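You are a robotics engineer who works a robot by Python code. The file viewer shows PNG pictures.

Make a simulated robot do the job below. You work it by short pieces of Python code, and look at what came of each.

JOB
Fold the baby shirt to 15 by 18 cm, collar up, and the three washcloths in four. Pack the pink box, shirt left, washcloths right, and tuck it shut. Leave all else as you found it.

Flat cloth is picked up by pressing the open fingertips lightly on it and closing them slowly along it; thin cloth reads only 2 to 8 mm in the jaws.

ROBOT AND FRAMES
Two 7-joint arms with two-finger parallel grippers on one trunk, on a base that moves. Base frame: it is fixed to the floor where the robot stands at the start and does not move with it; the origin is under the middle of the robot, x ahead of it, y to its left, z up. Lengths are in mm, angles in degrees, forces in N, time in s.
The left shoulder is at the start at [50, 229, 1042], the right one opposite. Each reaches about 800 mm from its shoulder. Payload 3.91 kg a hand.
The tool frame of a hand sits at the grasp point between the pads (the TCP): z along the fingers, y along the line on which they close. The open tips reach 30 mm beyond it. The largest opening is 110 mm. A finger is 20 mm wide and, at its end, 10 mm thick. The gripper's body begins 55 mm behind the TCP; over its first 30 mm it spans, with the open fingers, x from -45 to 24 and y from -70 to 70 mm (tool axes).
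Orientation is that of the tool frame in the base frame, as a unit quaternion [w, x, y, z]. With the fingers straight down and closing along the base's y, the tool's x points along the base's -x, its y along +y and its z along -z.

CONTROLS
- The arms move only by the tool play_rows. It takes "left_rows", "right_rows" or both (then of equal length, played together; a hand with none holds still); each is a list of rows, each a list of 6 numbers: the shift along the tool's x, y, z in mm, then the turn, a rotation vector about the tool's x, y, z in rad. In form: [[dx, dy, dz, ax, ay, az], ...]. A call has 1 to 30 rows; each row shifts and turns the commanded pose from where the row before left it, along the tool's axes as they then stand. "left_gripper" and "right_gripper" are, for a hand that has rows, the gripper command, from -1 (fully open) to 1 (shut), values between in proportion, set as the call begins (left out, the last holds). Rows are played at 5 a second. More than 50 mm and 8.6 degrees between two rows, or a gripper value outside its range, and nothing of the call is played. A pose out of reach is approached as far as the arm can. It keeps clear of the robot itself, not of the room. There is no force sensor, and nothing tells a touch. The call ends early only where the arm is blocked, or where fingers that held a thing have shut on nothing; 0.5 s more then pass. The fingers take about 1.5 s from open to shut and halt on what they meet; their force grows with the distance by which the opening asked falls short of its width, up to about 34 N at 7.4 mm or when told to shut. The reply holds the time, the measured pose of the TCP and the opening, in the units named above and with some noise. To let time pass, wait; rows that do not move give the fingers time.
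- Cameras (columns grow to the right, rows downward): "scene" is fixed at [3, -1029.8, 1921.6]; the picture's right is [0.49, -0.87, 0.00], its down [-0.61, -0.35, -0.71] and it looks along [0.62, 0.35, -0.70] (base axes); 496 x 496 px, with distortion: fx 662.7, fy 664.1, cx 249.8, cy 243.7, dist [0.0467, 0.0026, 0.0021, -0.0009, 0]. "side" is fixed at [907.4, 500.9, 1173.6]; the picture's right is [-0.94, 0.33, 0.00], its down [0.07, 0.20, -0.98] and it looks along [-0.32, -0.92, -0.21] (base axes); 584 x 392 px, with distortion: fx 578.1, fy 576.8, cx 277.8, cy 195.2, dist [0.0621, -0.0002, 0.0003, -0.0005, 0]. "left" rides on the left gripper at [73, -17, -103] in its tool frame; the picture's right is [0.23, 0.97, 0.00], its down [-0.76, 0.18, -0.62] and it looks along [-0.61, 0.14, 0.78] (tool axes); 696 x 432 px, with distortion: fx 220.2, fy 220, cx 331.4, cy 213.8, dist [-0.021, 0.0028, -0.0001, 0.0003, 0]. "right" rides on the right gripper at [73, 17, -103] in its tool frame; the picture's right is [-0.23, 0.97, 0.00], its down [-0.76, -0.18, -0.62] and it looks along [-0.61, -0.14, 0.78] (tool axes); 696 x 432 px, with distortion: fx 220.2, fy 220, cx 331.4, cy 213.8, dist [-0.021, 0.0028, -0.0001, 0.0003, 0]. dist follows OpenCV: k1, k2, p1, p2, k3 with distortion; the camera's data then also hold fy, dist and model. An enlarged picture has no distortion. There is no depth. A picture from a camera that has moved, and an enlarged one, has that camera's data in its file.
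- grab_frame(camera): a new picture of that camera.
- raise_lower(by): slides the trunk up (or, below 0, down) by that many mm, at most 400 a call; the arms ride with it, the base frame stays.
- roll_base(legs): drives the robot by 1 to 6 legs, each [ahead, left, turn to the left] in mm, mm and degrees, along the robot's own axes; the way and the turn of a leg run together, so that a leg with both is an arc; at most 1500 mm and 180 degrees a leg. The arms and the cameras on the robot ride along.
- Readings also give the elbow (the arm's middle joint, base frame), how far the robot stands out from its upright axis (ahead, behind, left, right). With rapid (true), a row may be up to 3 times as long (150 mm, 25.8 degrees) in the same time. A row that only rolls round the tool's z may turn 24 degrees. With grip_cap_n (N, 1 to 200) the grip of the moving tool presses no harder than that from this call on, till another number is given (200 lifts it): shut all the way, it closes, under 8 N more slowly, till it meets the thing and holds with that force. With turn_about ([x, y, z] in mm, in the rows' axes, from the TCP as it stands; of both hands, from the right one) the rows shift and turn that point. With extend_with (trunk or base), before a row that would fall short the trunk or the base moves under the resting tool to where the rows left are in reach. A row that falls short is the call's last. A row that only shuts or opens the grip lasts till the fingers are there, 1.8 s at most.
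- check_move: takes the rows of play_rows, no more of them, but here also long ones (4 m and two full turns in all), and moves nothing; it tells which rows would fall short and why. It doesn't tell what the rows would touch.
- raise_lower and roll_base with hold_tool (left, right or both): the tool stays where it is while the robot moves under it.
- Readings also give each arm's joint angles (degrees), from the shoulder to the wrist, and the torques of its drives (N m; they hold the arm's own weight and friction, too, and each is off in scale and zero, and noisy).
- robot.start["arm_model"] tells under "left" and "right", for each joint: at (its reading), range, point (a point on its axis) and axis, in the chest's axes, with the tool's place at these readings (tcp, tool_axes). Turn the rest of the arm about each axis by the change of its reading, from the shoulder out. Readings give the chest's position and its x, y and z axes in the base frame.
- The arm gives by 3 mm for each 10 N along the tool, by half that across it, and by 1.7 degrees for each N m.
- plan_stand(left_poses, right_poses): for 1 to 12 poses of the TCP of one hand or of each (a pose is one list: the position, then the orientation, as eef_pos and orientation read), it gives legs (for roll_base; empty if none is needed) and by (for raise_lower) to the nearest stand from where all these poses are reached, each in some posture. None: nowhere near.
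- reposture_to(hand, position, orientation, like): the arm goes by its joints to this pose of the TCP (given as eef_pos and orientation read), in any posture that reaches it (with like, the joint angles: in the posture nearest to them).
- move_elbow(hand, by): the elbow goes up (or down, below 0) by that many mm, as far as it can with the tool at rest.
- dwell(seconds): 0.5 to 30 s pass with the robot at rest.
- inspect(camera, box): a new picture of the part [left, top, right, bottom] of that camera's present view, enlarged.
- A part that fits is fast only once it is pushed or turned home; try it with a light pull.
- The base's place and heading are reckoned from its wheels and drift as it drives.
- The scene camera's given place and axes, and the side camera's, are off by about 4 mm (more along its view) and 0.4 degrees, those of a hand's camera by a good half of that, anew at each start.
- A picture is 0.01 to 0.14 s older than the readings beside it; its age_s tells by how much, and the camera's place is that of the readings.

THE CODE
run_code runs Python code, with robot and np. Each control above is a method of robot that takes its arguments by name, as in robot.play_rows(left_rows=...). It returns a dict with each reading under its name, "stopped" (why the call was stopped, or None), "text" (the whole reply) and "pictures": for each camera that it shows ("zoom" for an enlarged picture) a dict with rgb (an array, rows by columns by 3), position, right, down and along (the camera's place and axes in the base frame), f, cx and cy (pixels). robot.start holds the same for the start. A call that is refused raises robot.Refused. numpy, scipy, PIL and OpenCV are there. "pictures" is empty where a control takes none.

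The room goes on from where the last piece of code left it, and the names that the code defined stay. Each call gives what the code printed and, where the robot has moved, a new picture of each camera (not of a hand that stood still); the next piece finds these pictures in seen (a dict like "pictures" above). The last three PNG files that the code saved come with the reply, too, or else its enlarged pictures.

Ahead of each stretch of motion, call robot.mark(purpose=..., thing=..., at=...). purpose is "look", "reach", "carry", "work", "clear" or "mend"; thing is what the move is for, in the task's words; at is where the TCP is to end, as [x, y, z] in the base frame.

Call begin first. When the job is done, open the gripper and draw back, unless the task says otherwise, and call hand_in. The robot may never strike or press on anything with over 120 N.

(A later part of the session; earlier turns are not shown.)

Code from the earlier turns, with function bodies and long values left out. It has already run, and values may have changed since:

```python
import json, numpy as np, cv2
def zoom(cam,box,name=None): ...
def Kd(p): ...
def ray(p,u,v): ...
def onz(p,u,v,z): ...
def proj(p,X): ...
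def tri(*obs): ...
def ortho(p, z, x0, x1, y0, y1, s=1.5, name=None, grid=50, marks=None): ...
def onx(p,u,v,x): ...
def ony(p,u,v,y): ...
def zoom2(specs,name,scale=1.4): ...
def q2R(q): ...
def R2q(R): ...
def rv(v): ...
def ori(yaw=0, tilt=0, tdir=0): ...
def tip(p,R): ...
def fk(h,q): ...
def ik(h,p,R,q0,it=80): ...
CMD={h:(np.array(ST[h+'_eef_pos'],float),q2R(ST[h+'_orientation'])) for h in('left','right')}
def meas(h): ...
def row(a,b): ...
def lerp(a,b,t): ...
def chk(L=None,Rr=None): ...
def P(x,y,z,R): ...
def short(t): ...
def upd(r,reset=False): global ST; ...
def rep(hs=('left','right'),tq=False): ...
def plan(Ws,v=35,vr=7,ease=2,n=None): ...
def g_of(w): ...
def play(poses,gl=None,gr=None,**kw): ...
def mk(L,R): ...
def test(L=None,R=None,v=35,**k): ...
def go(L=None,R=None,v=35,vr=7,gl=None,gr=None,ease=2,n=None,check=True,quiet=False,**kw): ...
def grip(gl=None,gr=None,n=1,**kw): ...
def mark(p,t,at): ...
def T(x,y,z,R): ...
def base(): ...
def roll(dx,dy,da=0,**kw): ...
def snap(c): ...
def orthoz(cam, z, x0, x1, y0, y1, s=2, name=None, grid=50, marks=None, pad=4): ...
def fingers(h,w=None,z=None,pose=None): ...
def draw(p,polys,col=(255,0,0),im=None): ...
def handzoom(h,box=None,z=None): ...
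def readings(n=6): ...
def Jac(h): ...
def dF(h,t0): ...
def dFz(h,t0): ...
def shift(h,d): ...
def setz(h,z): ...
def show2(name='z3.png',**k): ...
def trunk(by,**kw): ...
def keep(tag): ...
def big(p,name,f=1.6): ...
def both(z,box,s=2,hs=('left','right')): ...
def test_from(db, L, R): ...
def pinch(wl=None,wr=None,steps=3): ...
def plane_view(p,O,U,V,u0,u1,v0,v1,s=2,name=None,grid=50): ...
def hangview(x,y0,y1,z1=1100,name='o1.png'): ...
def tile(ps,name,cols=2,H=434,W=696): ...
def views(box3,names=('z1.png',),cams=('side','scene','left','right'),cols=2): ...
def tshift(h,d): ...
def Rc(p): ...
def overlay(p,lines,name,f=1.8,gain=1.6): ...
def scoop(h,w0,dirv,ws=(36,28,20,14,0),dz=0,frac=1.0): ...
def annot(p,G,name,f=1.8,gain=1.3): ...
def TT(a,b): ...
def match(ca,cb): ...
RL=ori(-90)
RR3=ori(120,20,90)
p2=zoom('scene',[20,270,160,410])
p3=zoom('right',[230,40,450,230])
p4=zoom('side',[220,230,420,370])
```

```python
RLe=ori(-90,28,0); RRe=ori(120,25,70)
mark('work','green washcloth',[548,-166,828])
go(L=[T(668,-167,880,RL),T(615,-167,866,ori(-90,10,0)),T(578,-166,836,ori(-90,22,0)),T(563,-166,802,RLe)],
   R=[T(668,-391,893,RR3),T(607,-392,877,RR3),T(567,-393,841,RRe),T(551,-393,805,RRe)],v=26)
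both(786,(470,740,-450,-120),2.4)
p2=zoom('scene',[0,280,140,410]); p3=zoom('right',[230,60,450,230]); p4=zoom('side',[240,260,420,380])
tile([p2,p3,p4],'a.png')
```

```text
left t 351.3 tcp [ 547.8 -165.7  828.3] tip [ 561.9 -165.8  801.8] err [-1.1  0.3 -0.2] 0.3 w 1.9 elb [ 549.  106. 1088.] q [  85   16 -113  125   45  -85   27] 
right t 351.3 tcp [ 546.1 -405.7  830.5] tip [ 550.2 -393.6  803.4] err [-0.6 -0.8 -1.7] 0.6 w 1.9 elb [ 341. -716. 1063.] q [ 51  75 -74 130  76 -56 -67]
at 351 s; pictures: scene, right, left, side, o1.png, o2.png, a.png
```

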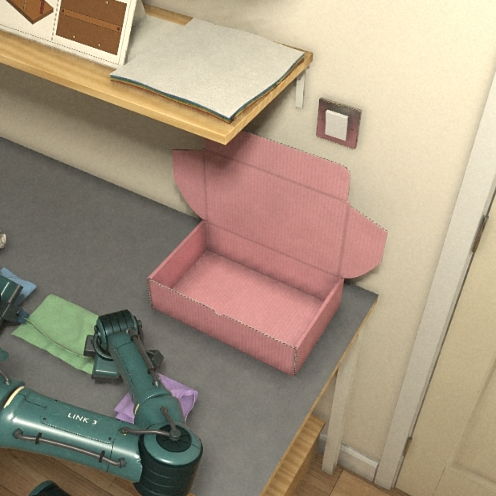

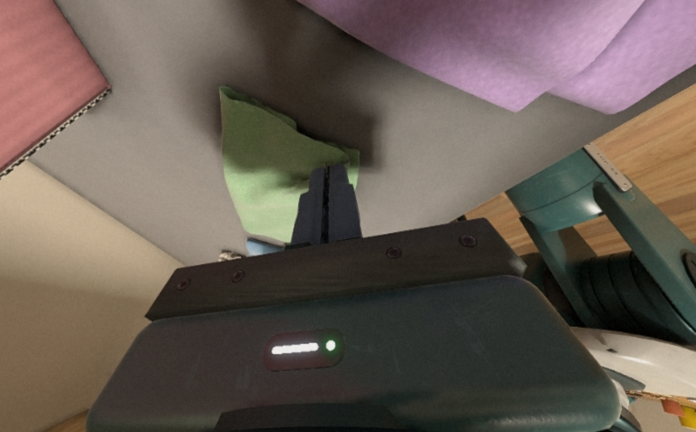

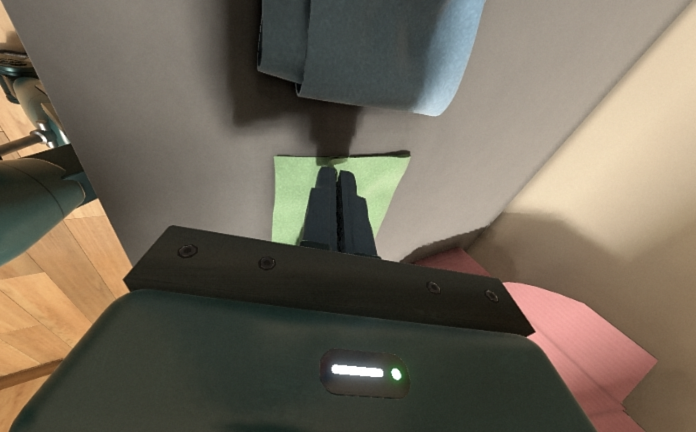

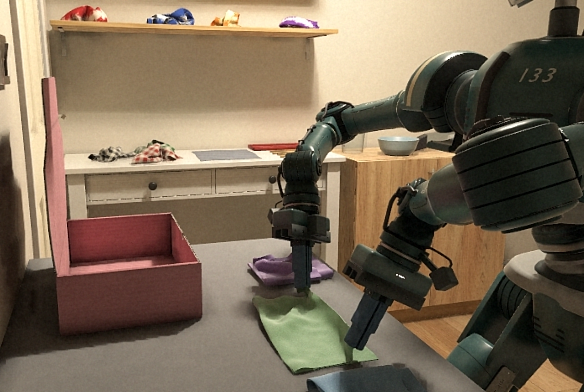

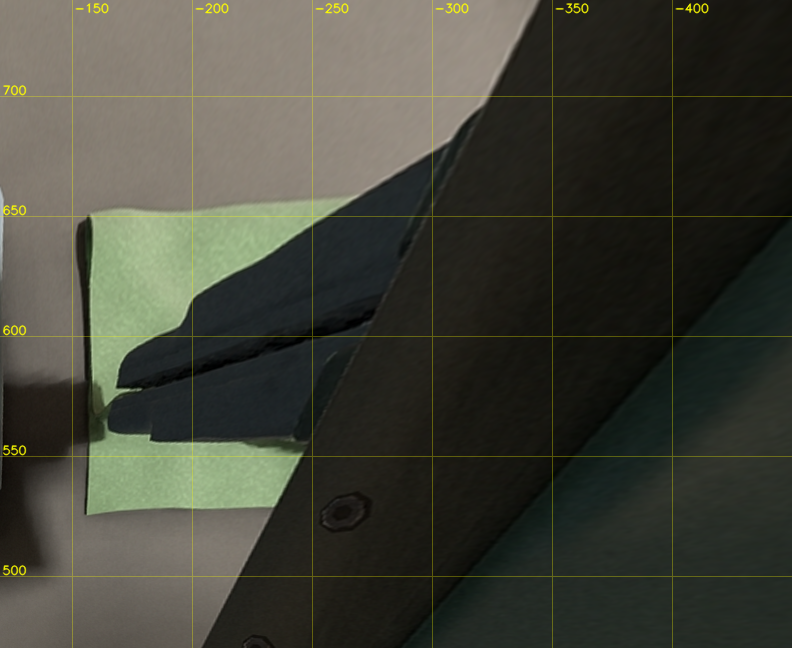

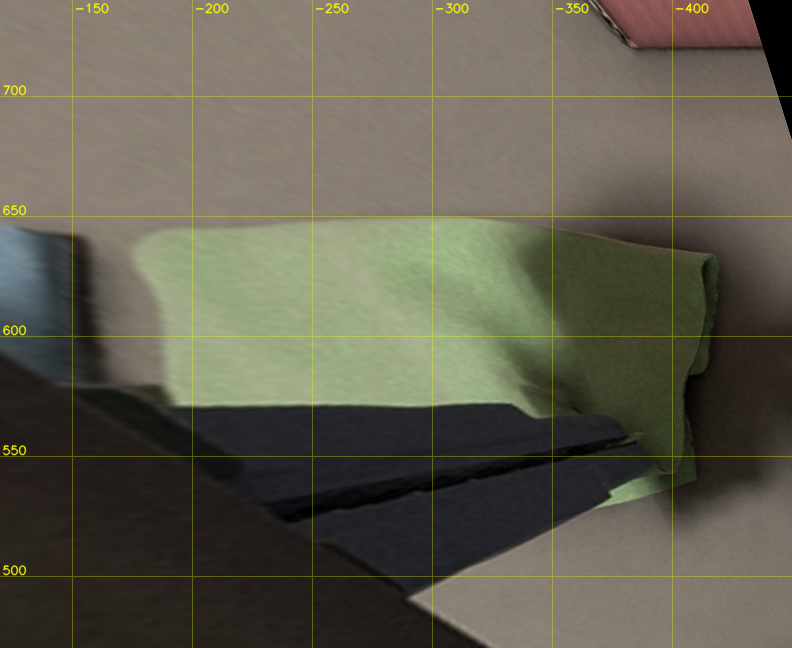

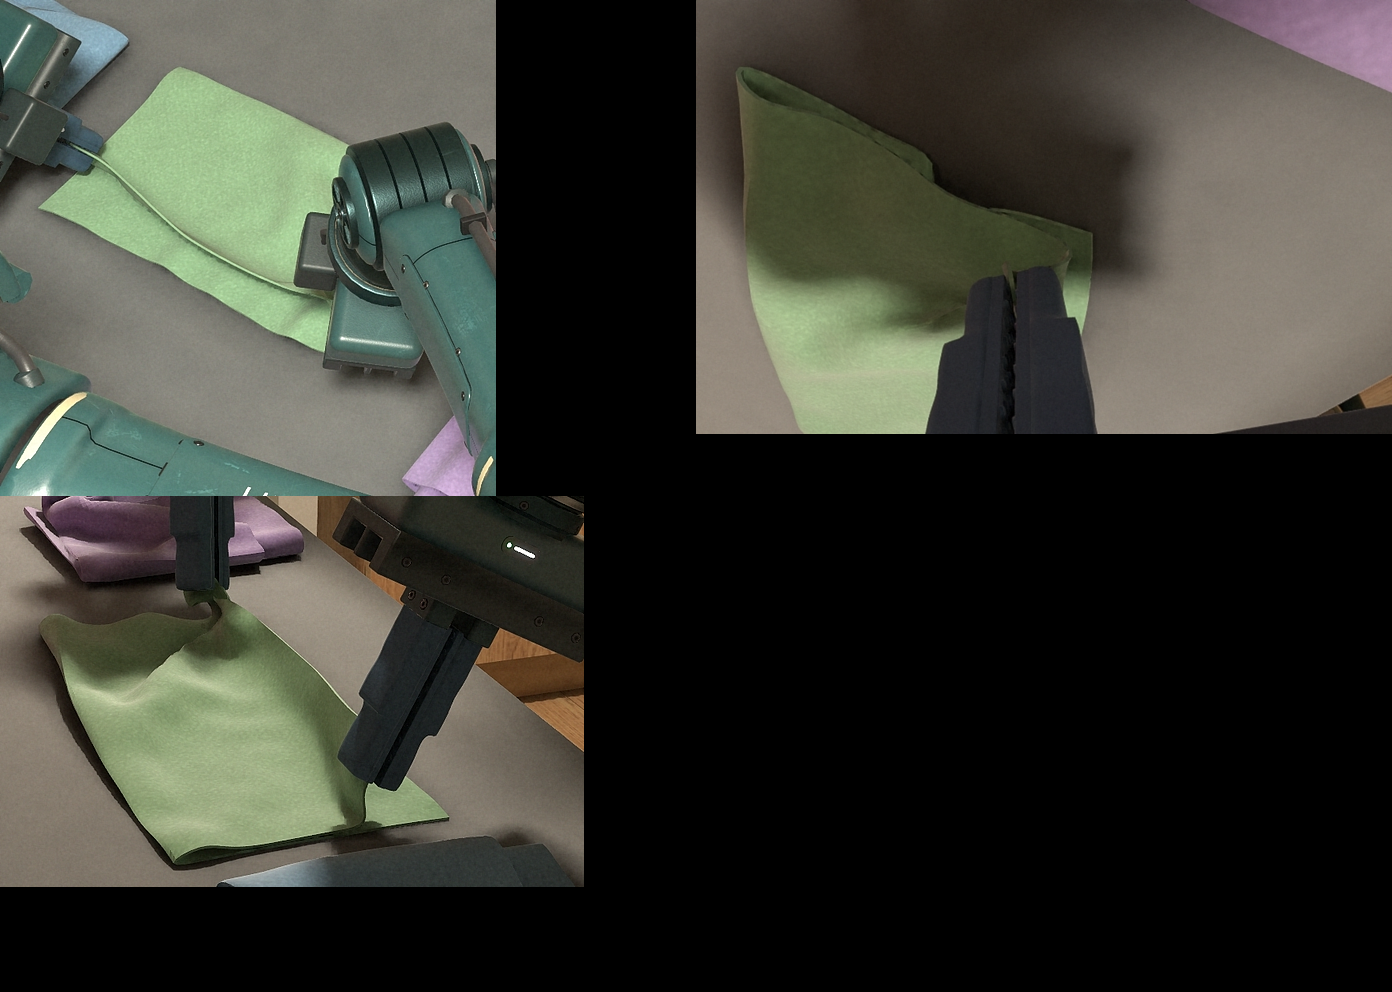

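```python
mark('work','green washcloth',[535,-166,818])
go(L=[T(550,-166,792,RLe)],R=[T(544,-395,793,RRe)],v=12,quiet=True)
mark('clear','green washcloth',[530,-165,870])
grip(16,16,n=1)
go(L=[T(527,-166,793,RLe),T(515,-166,815,ori(-85,22,0)),T(525,-168,850,ori(-40,10,0))],R=[T(528,-402,797,RRe),T(530,-402,825,RRe),T(590,-385,875,ori(160,12,100))],v=24,vr=8)
both(786,(470,740,-450,-120),2.4)
p2=zoom('scene',[0,280,140,410]);p4=zoom('side',[240,260,420,380])
tile([p2,p4],'a.png')
```

```text
left t 355.8 tcp [ 519.  -167.9  879.5] tip [ 524.3 -168.1  850. ] err [-0.8  0.1 -0. ] 0.5 w 15.9 elb [ 539.  129. 1062.] q [ 78  20 -92 125  68 -94  64] 
right t 355.8 tcp [ 590.8 -391.8  903.3] tip [ 589.7 -385.6  874. ] err [-0.3 -0.7 -1. ] 0.3 w 15.9 elb [ 426. -676. 1062.] q [  68   59  -71  119   88  -86 -101]
at 356 s; pictures: scene, right, left, side, o1.png, o2.png, a.png
```

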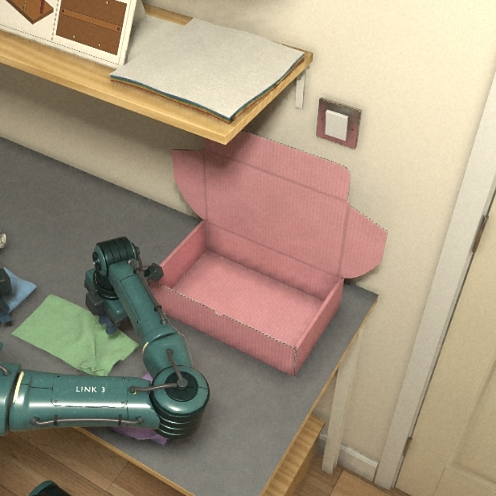

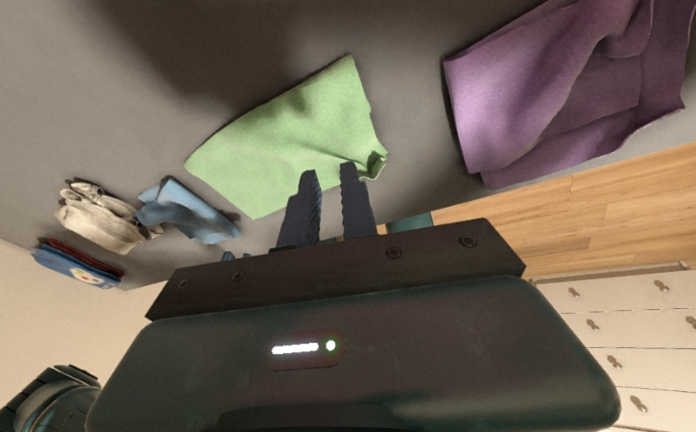

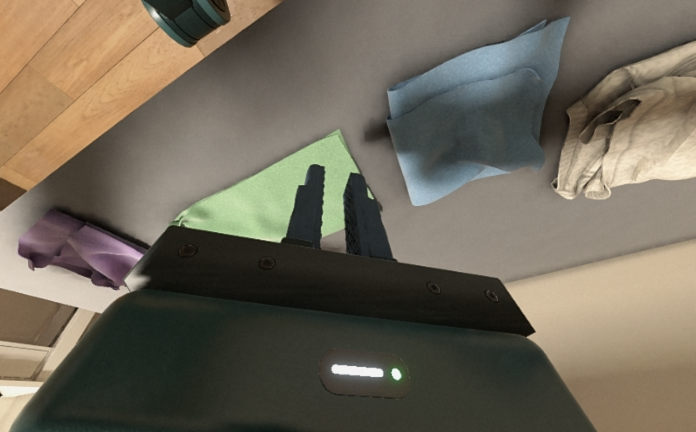

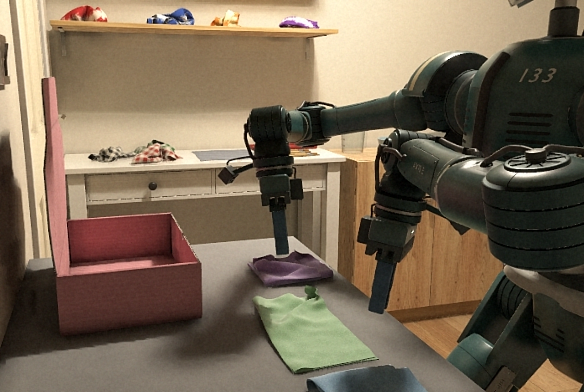

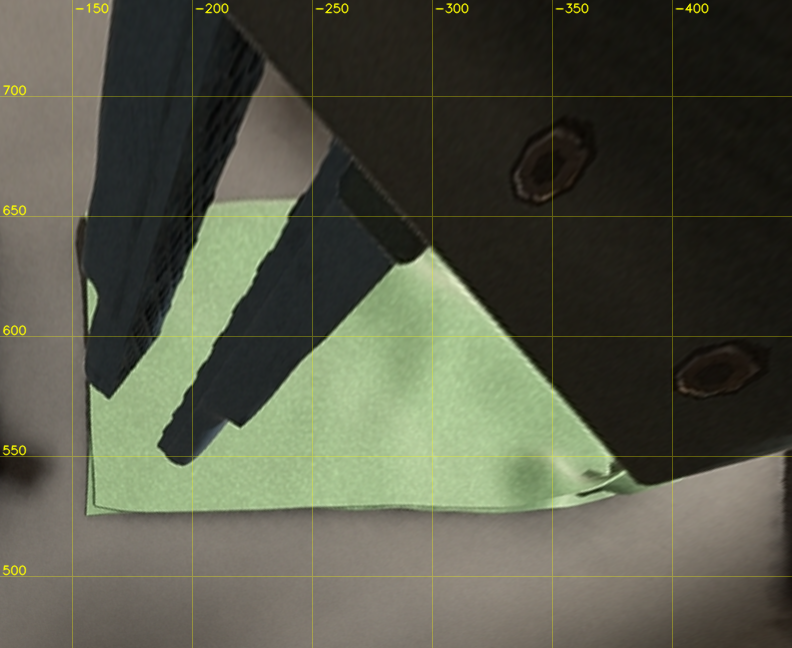

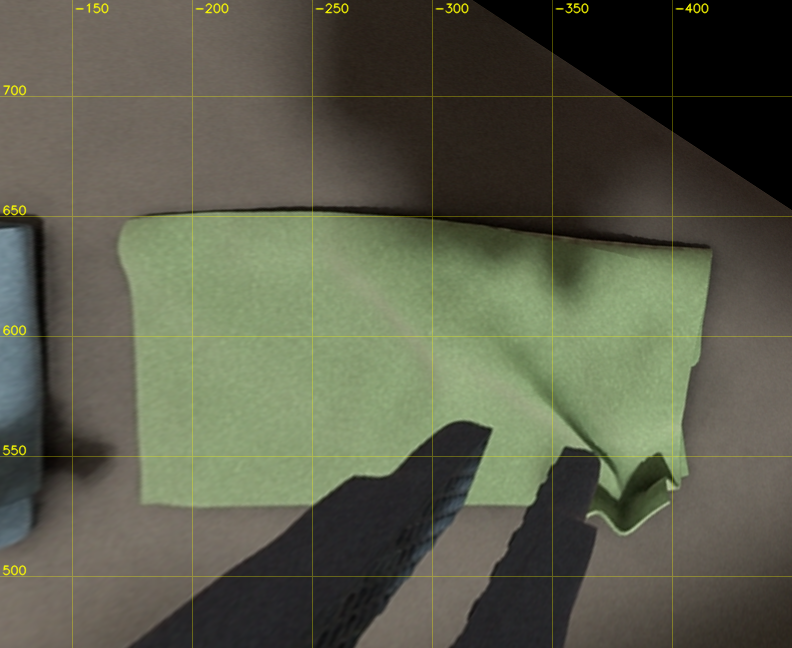

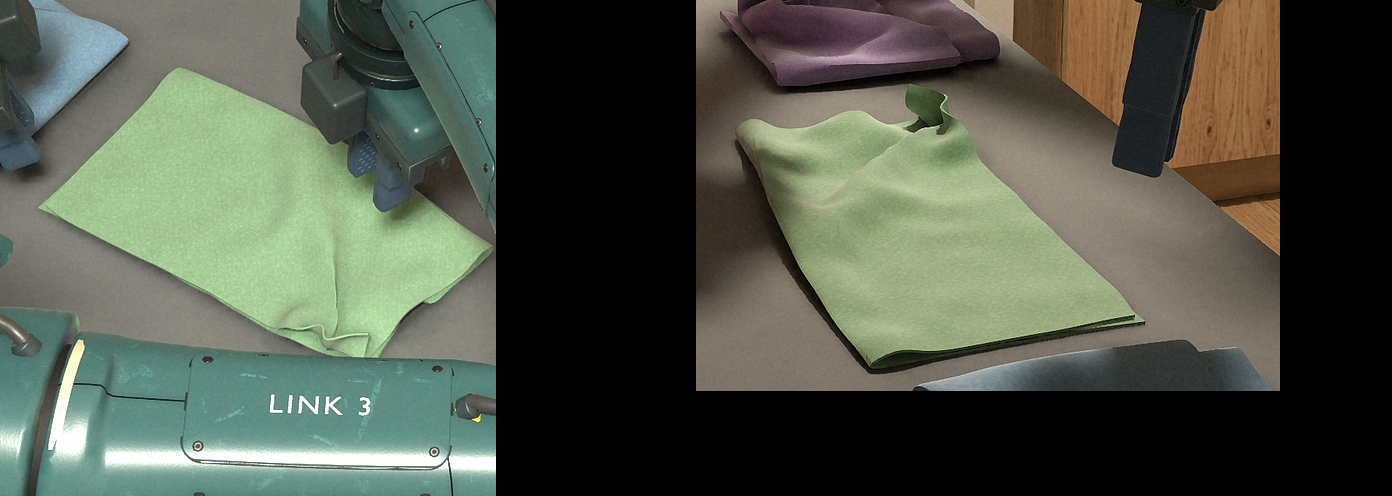

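```python
LN=ori(45,6,-45); RFr=ori(179,22,180); RI=ori(179)
mark('work','green washcloth',[520,-412,819])
go(R=[T(577,-358,815,RI),T(571,-364,790,RI),T(519,-413,789,RI)],v=16,quiet=True)
mark('reach','green washcloth',[651,-180,840])
go(L=[T(528,-168,840,ori(-20,8,-10)),T(534,-168,825,ori(20,6,-30)),T(538,-168,806,LN)],R=[T(535,-400,840,RI),T(632,-290,850,ori(179,15,180)),T(641,-178,812,RFr)],gl=44,gr=36,vr=8)
both(785,(490,690,-230,-110),5)
p2=zoom('scene',[0,280,140,410]);p4=zoom('side',[240,260,420,380])
tile([p2,p4],'a.png')
```

```text
left t 361.8 tcp [ 535.4 -165.8  835.1] tip [ 537.7 -168.   805.3] err [-0.4 -0.  -0.7] 0.2 w 43.9 elb [507. 146. 989.] q [ 62  24 -82 119  62 -94 135] 
right t 361.8 tcp [ 651.1 -177.9  839.4] tip [ 639.7 -177.7  811.6] err [-1.1  0.1 -0.4] 0.4 w 35.9 elb [ 552. -426. 1027.] q [  72    5  -80   64   89 -100 -119]
at 362 s; pictures: scene, right, left, side, o1.png, o2.png, a.png
```

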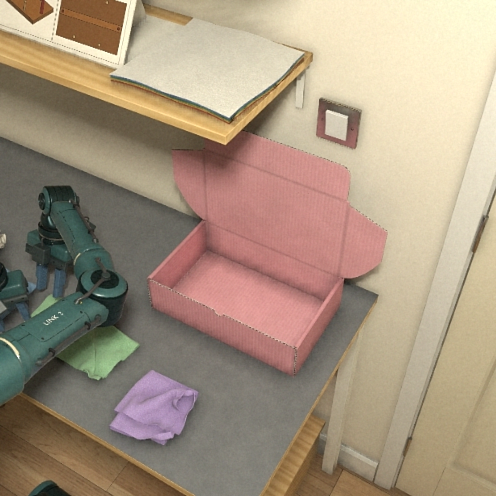

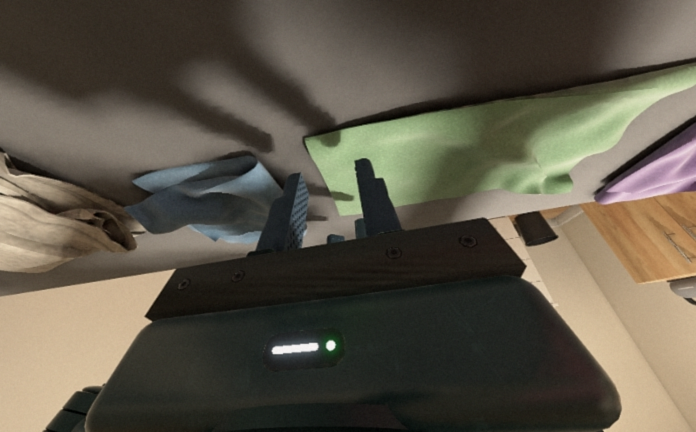

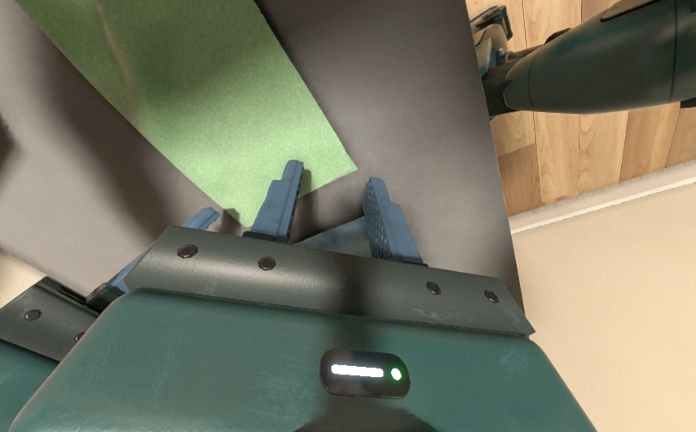

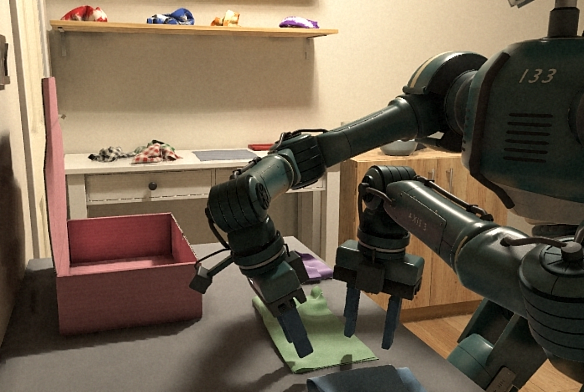

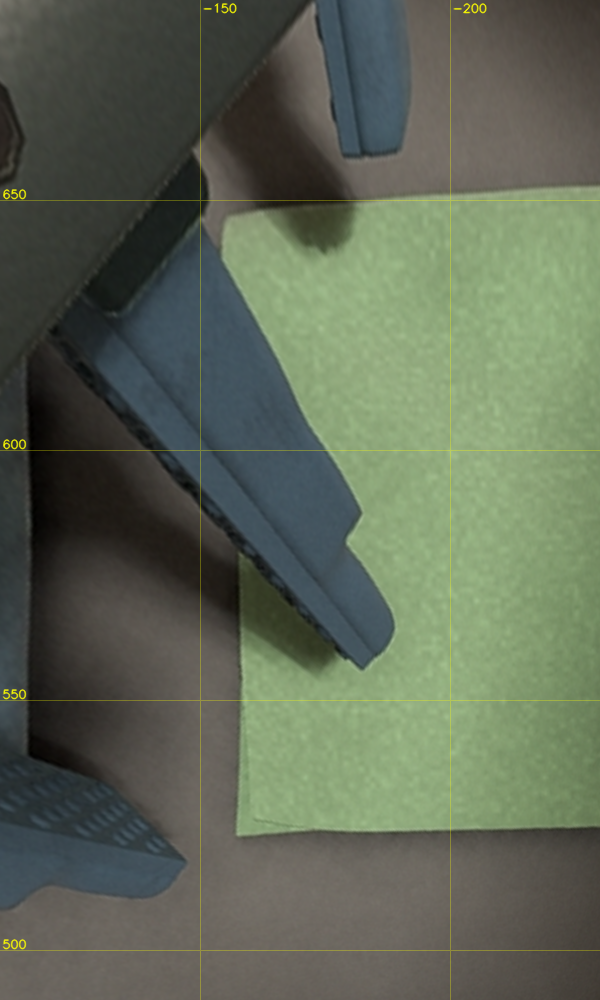

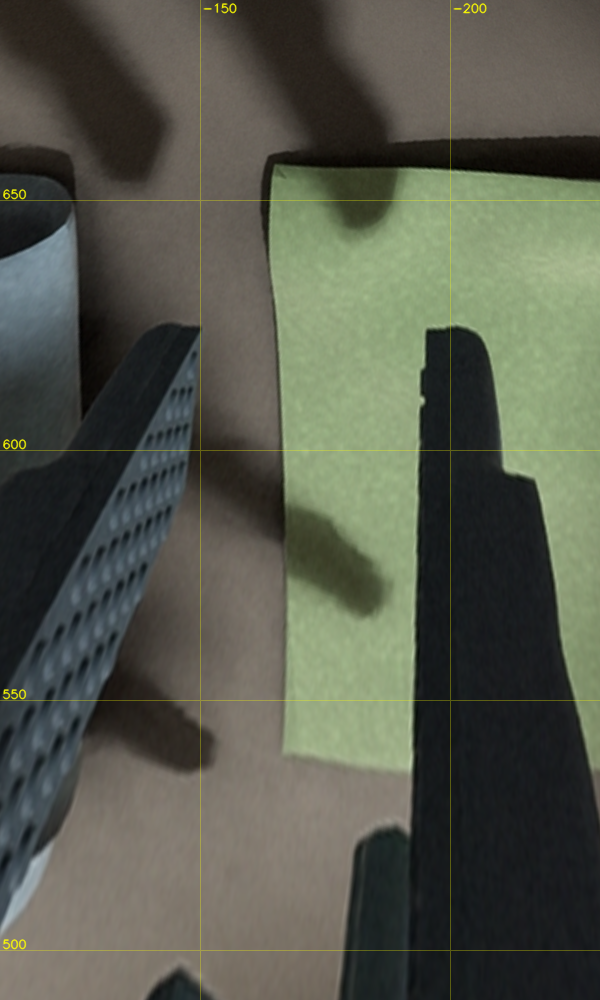

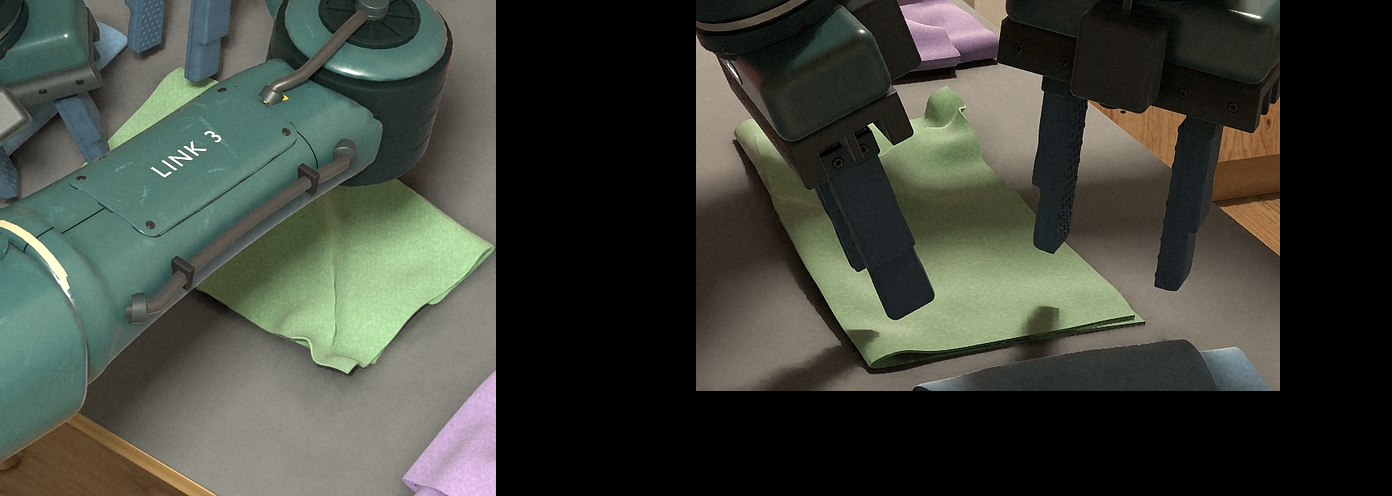

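```python
RFr2=ori(179,22.5,-168)
def scoop2(spec,steps=5):
    # spec: {hand:(w0,dir,frac)}
    P0={h:(CMD[h][0].copy(),CMD[h][1].copy()) for h in spec}
    for i in range(1,steps+1):
        po={};g={}
        for h,(w0,dv,fr) in spec.items():
            w=0 if i==steps else w0-(w0-14)*i/(steps-1)
            d=np.array([dv[0],dv[1],0.]);d/=np.linalg.norm(d)
            po[h]=[(P0[h][0]+d*fr*(w0-max(w,4))/2,P0[h][1])]*(2 if i==steps else 1); g[h]=w
        try: play(po,g.get('left'),g.get('right'))
        except RuntimeError: print('stop at step',i)
mark('reach','green washcloth',[534,-166,811])
go(L=[T(536,-168.5,781.5,LN)],R=[T(641,-179,783,RFr2)],v=14)
mark('work','green washcloth',[548,-183,835])
scoop2({'left':(44,(1,-1),0.9),'right':(36,(0,-1),0.6)})
rep()
go(L=[T(549,-184,806,LN)],R=[T(641,-191,807,RFr2)],v=14)
pl=zoom('left',[260,100,420,230]); pr=zoom('right',[250,100,430,230]); p4=zoom('side',[260,300,400,392])
tile([pl,pr,p4],'a.png')
```

```text
left t 362.8 tcp [ 532.7 -166.3  812.3] tip [ 535.1 -168.4  782.5] err [-1.1 -0.   1. ] 0.4 w 43.8 elb [501. 147. 979.] q [ 60  24 -85 118  58 -92 135] 
right t 362.8 tcp [ 651.8 -177.1  813.1] tip [ 640.6 -179.4  785.4] err [-0.4 -0.5  2.4] 0.2 w 35.6 elb [ 550. -406. 1024.] q [  71    1  -85   59   88 -100 -120] 
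left t 367.7 tcp [ 546.  -179.   811.9] tip [ 548.6 -181.3  782.1] err [-0.5  0.   0.6] 0.6 w 2.8 elb [506. 134. 978.] q [ 61  22 -84 114  58 -92 133] 
right t 367.7 tcp [ 651.4 -186.6  812.6] tip [ 640.1 -189.   784.9] err [-0.8 -0.4  1.9] 0.3 w 4.2 elb [ 550. -415. 1023.] q [  71    3  -84   60   88 -100 -120] 
left t 368.5 tcp [ 545.9 -181.2  836.2] tip [ 548.3 -183.4  806.4] err [-0.9  0.6  0.4] 0.4 w 2.8 elb [514. 131. 991.] q [ 63  21 -83 115  62 -94 135] 
right t 368.5 tcp [ 651.  -188.   834.6] tip [ 639.7 -190.3  806.9] err [-1.2  0.6 -0.1] 0.4 w 4.1 elb [ 553. -421. 1031.] q [  73    4  -83   63   89 -102 -119]
at 369 s; pictures: scene, right, left, side, a.png
```

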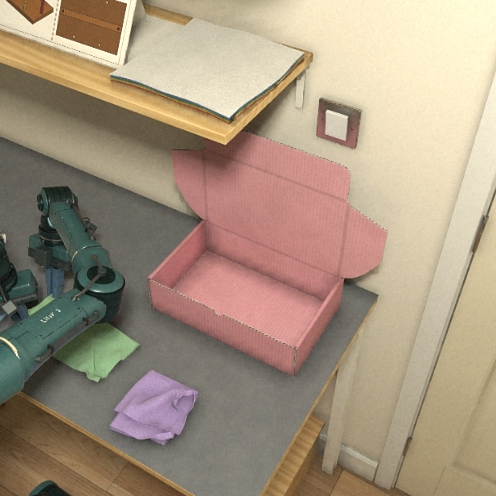

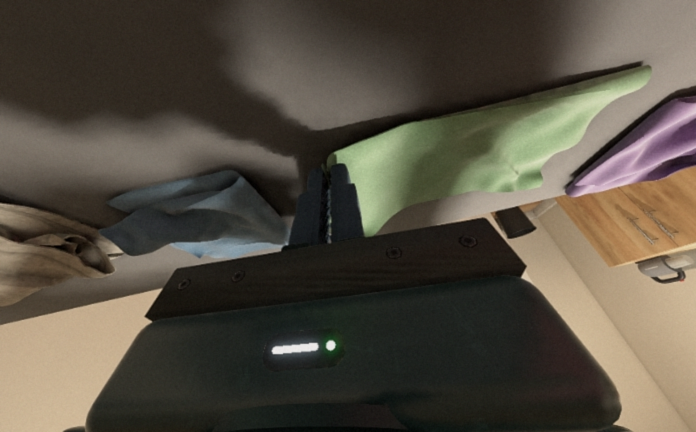

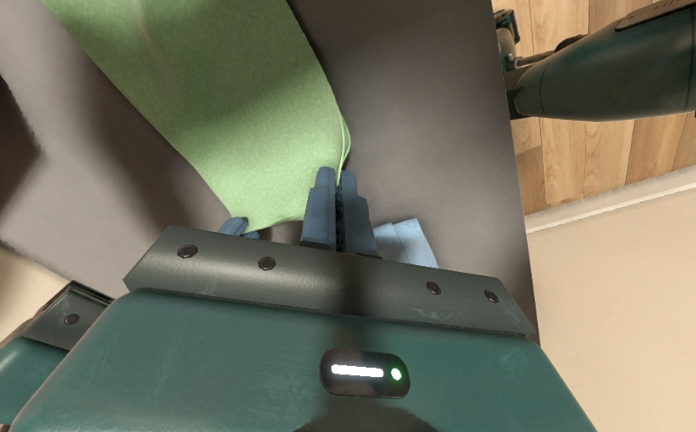

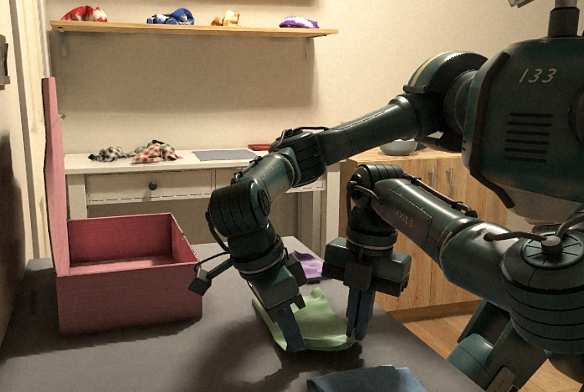

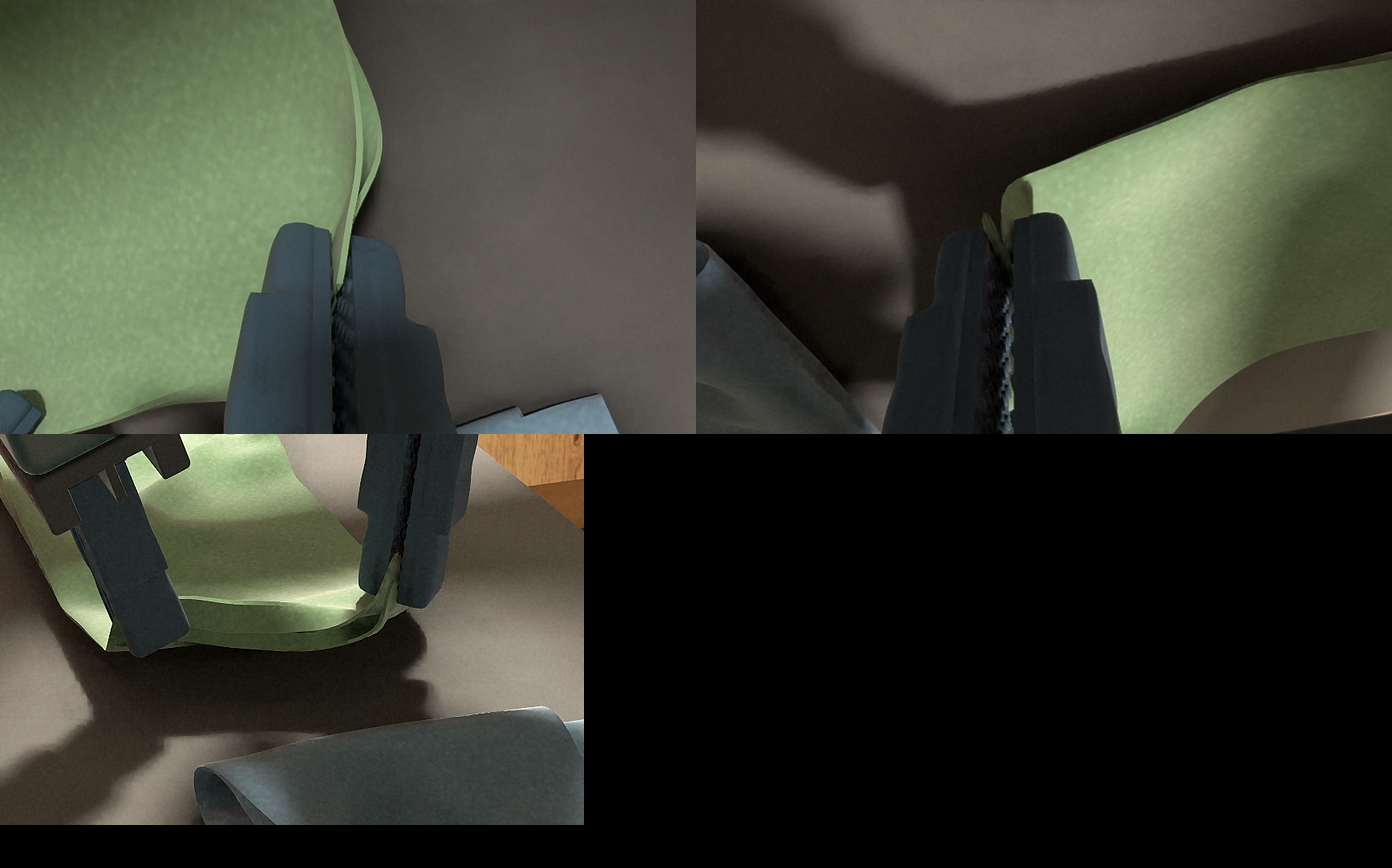

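```python
def campos(h,P):
    p,R=P; return p+R@np.array([73,17 if h=='right' else -17,-103.])
for Le in [ori(-42,28,15),ori(-35,25,10),ori(-30,22,0)]:
  for Re in [ori(179,26,105),ori(179,26,115)]:
    Lp=[T(549,-208,850,ori(22,10,-20)),T(549,-280,877,ori(0,18,0)),T(549,-340,856,ori(-22,24,8)),T(548,-367,824,Le),T(548,-376,796,Le)]
    Rp=[T(641,-214,850,RFr),T(640,-286,874,ori(179,17,170)),T(638,-346,854,ori(179,19,130)),T(637,-374,824,Re),T(637,-383,798,Re)]
    print(test(Lp,Rp)[:170], [np.round(campos('right',P)) for P in Rp[-2:]])
```

```text
left hand would fall short: row 16 (row 16: the arm would meet the robot's body; short by 13.0 mm and 0.0 degrees; no clear posture reaches the last pose from here; it do [array([ 724., -445.,  928.]), array([ 724., -454.,  902.])]
left hand would fall short: row 16 (row 16: the arm would meet the robot's body; short by 13.0 mm and 0.0 degrees; no clear posture reaches the last pose from here; it do [array([ 732., -441.,  923.]), array([ 732., -450.,  897.])]
every row is in reach [array([ 724., -445.,  928.]), array([ 724., -454.,  902.])]
every row is in reach [array([ 732., -441.,  923.]), array([ 732., -450.,  897.])]
every row is in reach [array([ 724., -445.,  928.]), array([ 724., -454.,  902.])]
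every row is in reach [array([ 732., -441.,  923.]), array([ 732., -450.,  897.])]
at 369 s; pictures: scene, side
```

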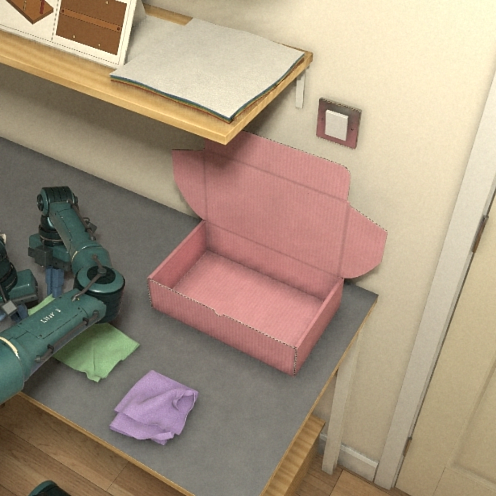

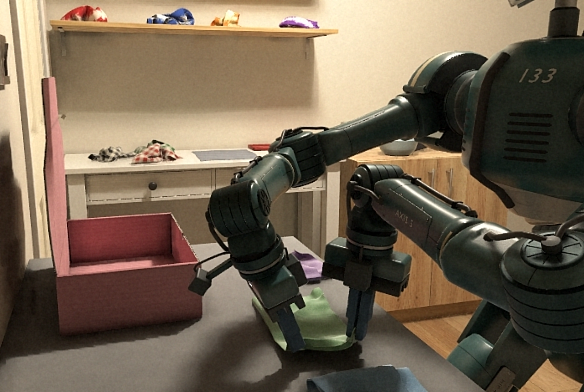

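```python
Le=ori(-32,23,4); Re=ori(179,26,105)
mark('work','green washcloth',[537,-370,842])
go(L=[T(549,-208,850,ori(22,10,-20)),T(549,-280,877,ori(0,18,0)),T(549,-338,856,ori(-22,23,4)),T(548,-367,815,Le)],
   R=[T(641,-214,850,RFr),T(640,-286,874,ori(179,17,170)),T(638,-344,854,ori(179,19,130)),T(637,-374,816,Re)],v=25)
both(786,(480,690,-450,-240),3.6)
p2=zoom('scene',[30,290,160,410]);p4=zoom('side',[230,250,380,350])
tile([p2,p4],'a.png')
```

```text
left t 371.8 tcp [ 536.1 -368.1  842.4] tip [ 548.  -367.3  814.9] err [-0.2 -0.3 -0.2] 0.5 w 2.8 elb [ 530.  -83. 1059.] q [  78  -20 -101   87   58  -91   76] 
right t 371.8 tcp [ 639.6 -387.8  841.9] tip [ 636.1 -375.   815. ] err [-0.8 -1.1 -1.1] 0.3 w 4.0 elb [ 430. -661. 1023.] q [  58   54  -67  100   95  -77 -139]
at 372 s; pictures: scene, right, left, side, o1.png, o2.png, a.png
```

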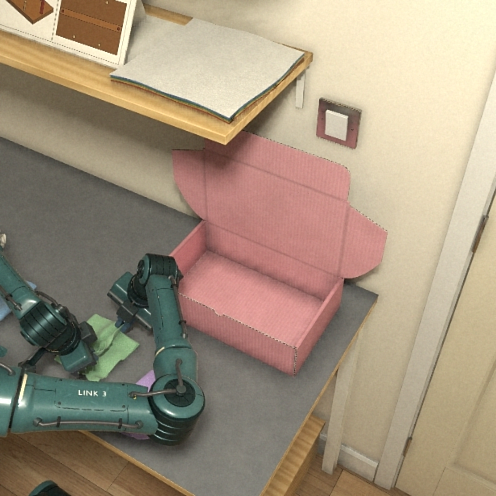

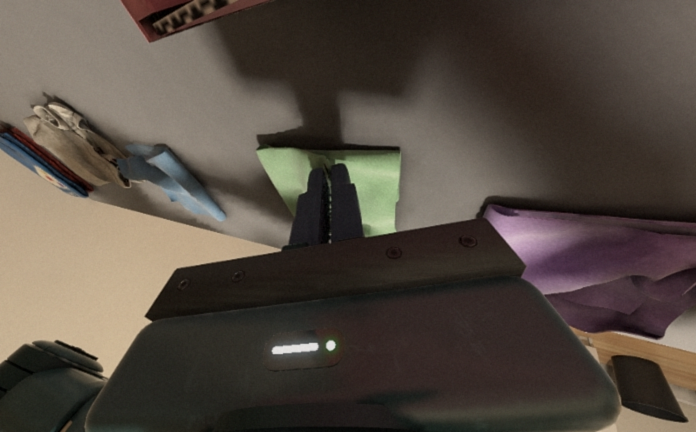

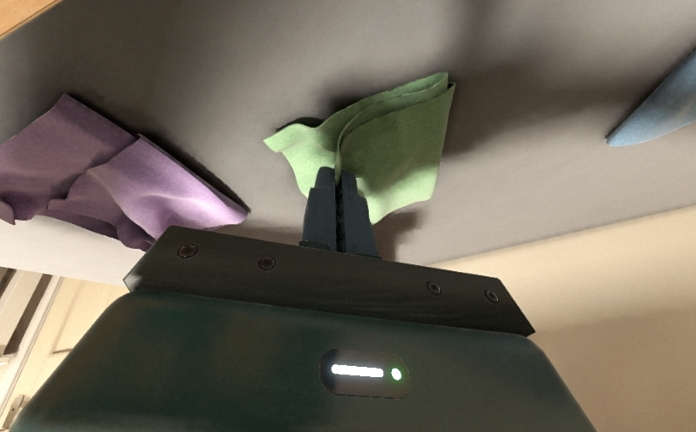

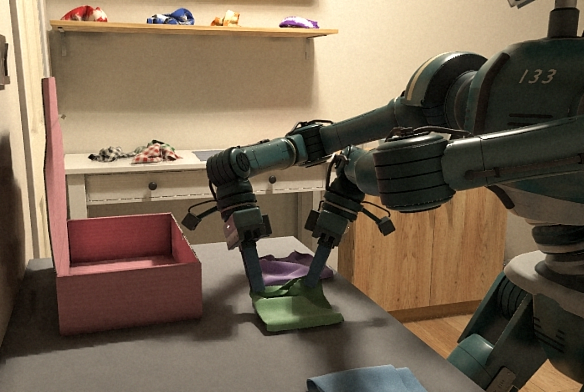

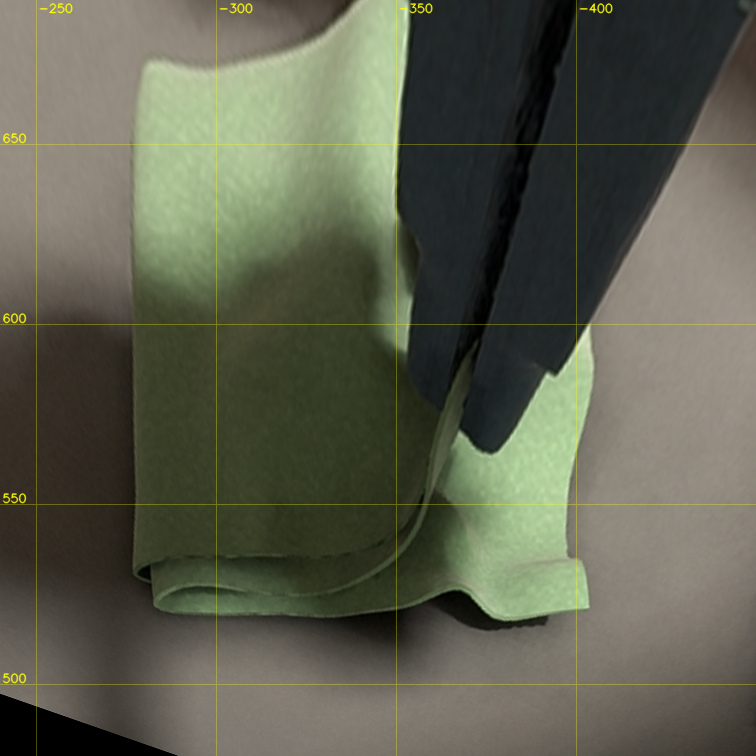

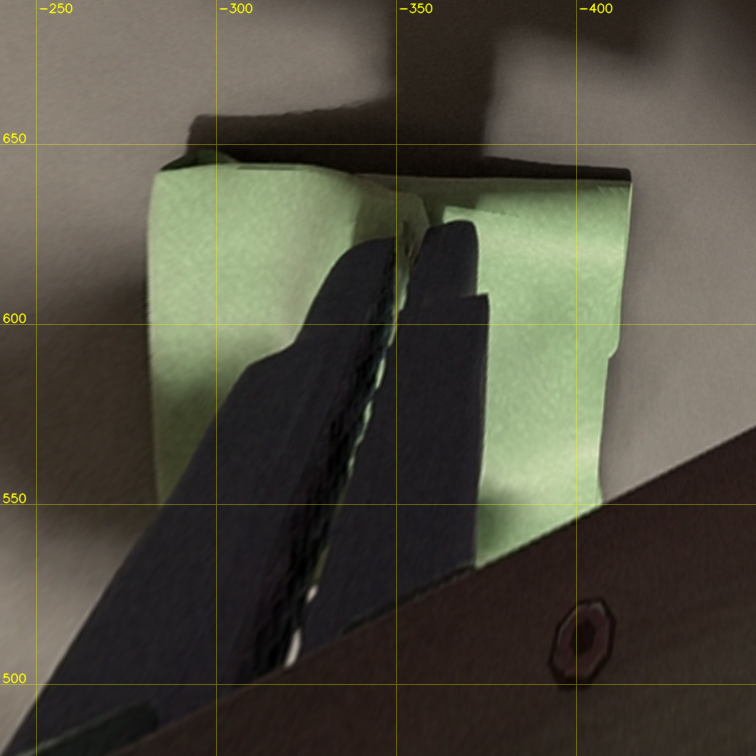

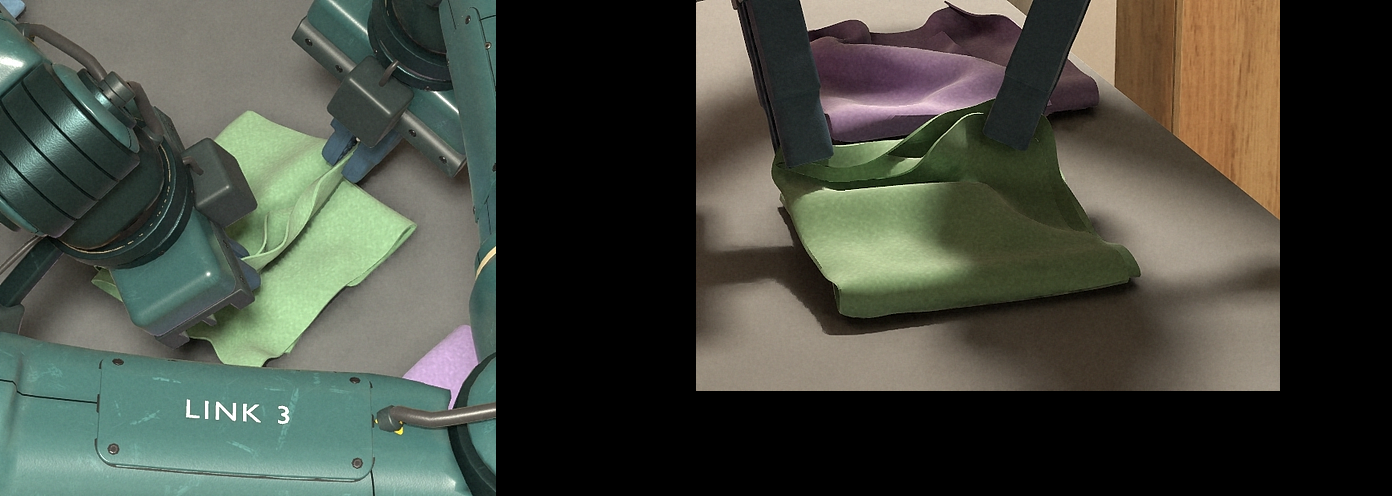

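```python
p2=zoom('scene',[80,315,140,375]);p4=zoom('side',[245,268,335,328])
overlay(p2,[],'a.png',f=1.7,gain=1); overlay(p4,[],'b.png',f=1.7,gain=1.8)
```

```text
at 372 s; pictures: a.png, b.png
```

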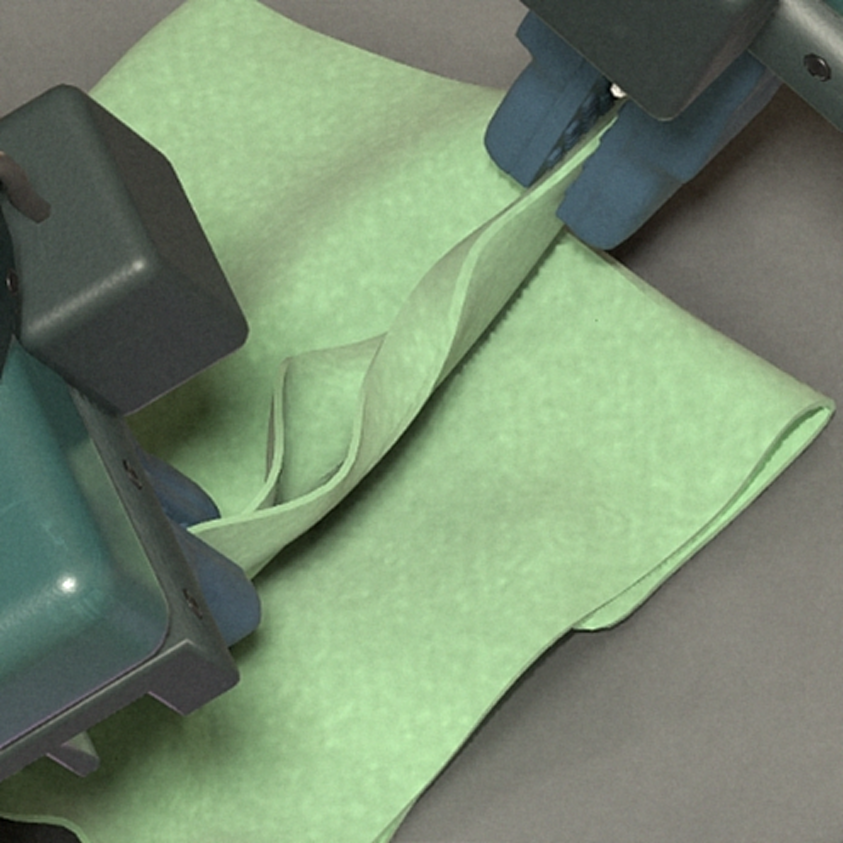

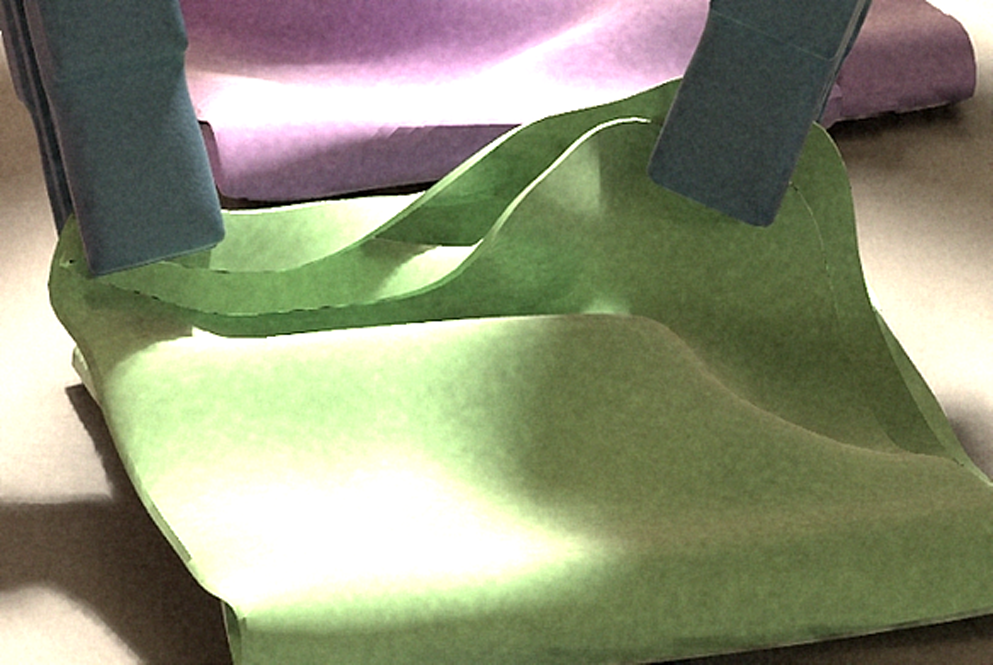

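```python
Re2=ori(179,10,130)
La=[T(547,-378,797,Le)]; Ra=[T(636,-389,799,Re)]
Lb=[T(538,-392,794,Le),T(524,-408,793,ori(-32,20,0)),T(520,-400,830,ori(-30,18,0)),T(525,-330,890,ori(-10,10,0))]
Rb=[T(634,-402,796,ori(179,18,115)),T(632,-428,793,Re2),T(630,-432,830,Re2),T(615,-470,900,ori(150,6,130))]
print(test(La+Lb,Ra+Rb))
mark('work','green washcloth',[536,-379,825])
go(L=La,R=Ra,v=12,quiet=True)
grip(16,18,n=1)
mark('clear','green washcloth',[520,-330,920])
go(L=Lb,R=Rb,v=20)
orthoz('scene',792,480,690,-450,-240,3.6,'o1.png')
p2=zoom('scene',[30,290,160,410]);p4=zoom('side',[230,250,380,350]); pl=zoom('left',[200,60,440,240]); pr=zoom('right',[130,60,370,240])
tile([p2,p4,pl,pr],'a.png')
```

```text
left hand would fall short: row 4 (row 4: joint 2 at its end (1 is at the shoulder); short by 15.0 mm and 2.0 degrees; another posture of the arm reaches the last pose; with extend_with the robot looks for a place from which the rows are in reach)
left hand would fall short: row 3 (row 3: the arm would meet the robot's body; short by 13.0 mm and 2.0 degrees; another posture of the arm reaches the last pose; with extend_with the robot looks for a place from which the rows are in reach)
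Traceback (most recent call last):
  File "code135", line 10, in <module>
    go(L=Lb,R=Rb,v=20)
    ~~^^^^^^^^^^^^^^^^
  File "code10", line 68, in go
    print(t); raise RuntimeError('not in reach')
              ^^^^^^^^^^^^^^^^^^^^^^^^^^^^^^^^^^
RuntimeError: not in reach
at 373 s; pictures: scene, right, left, side
```

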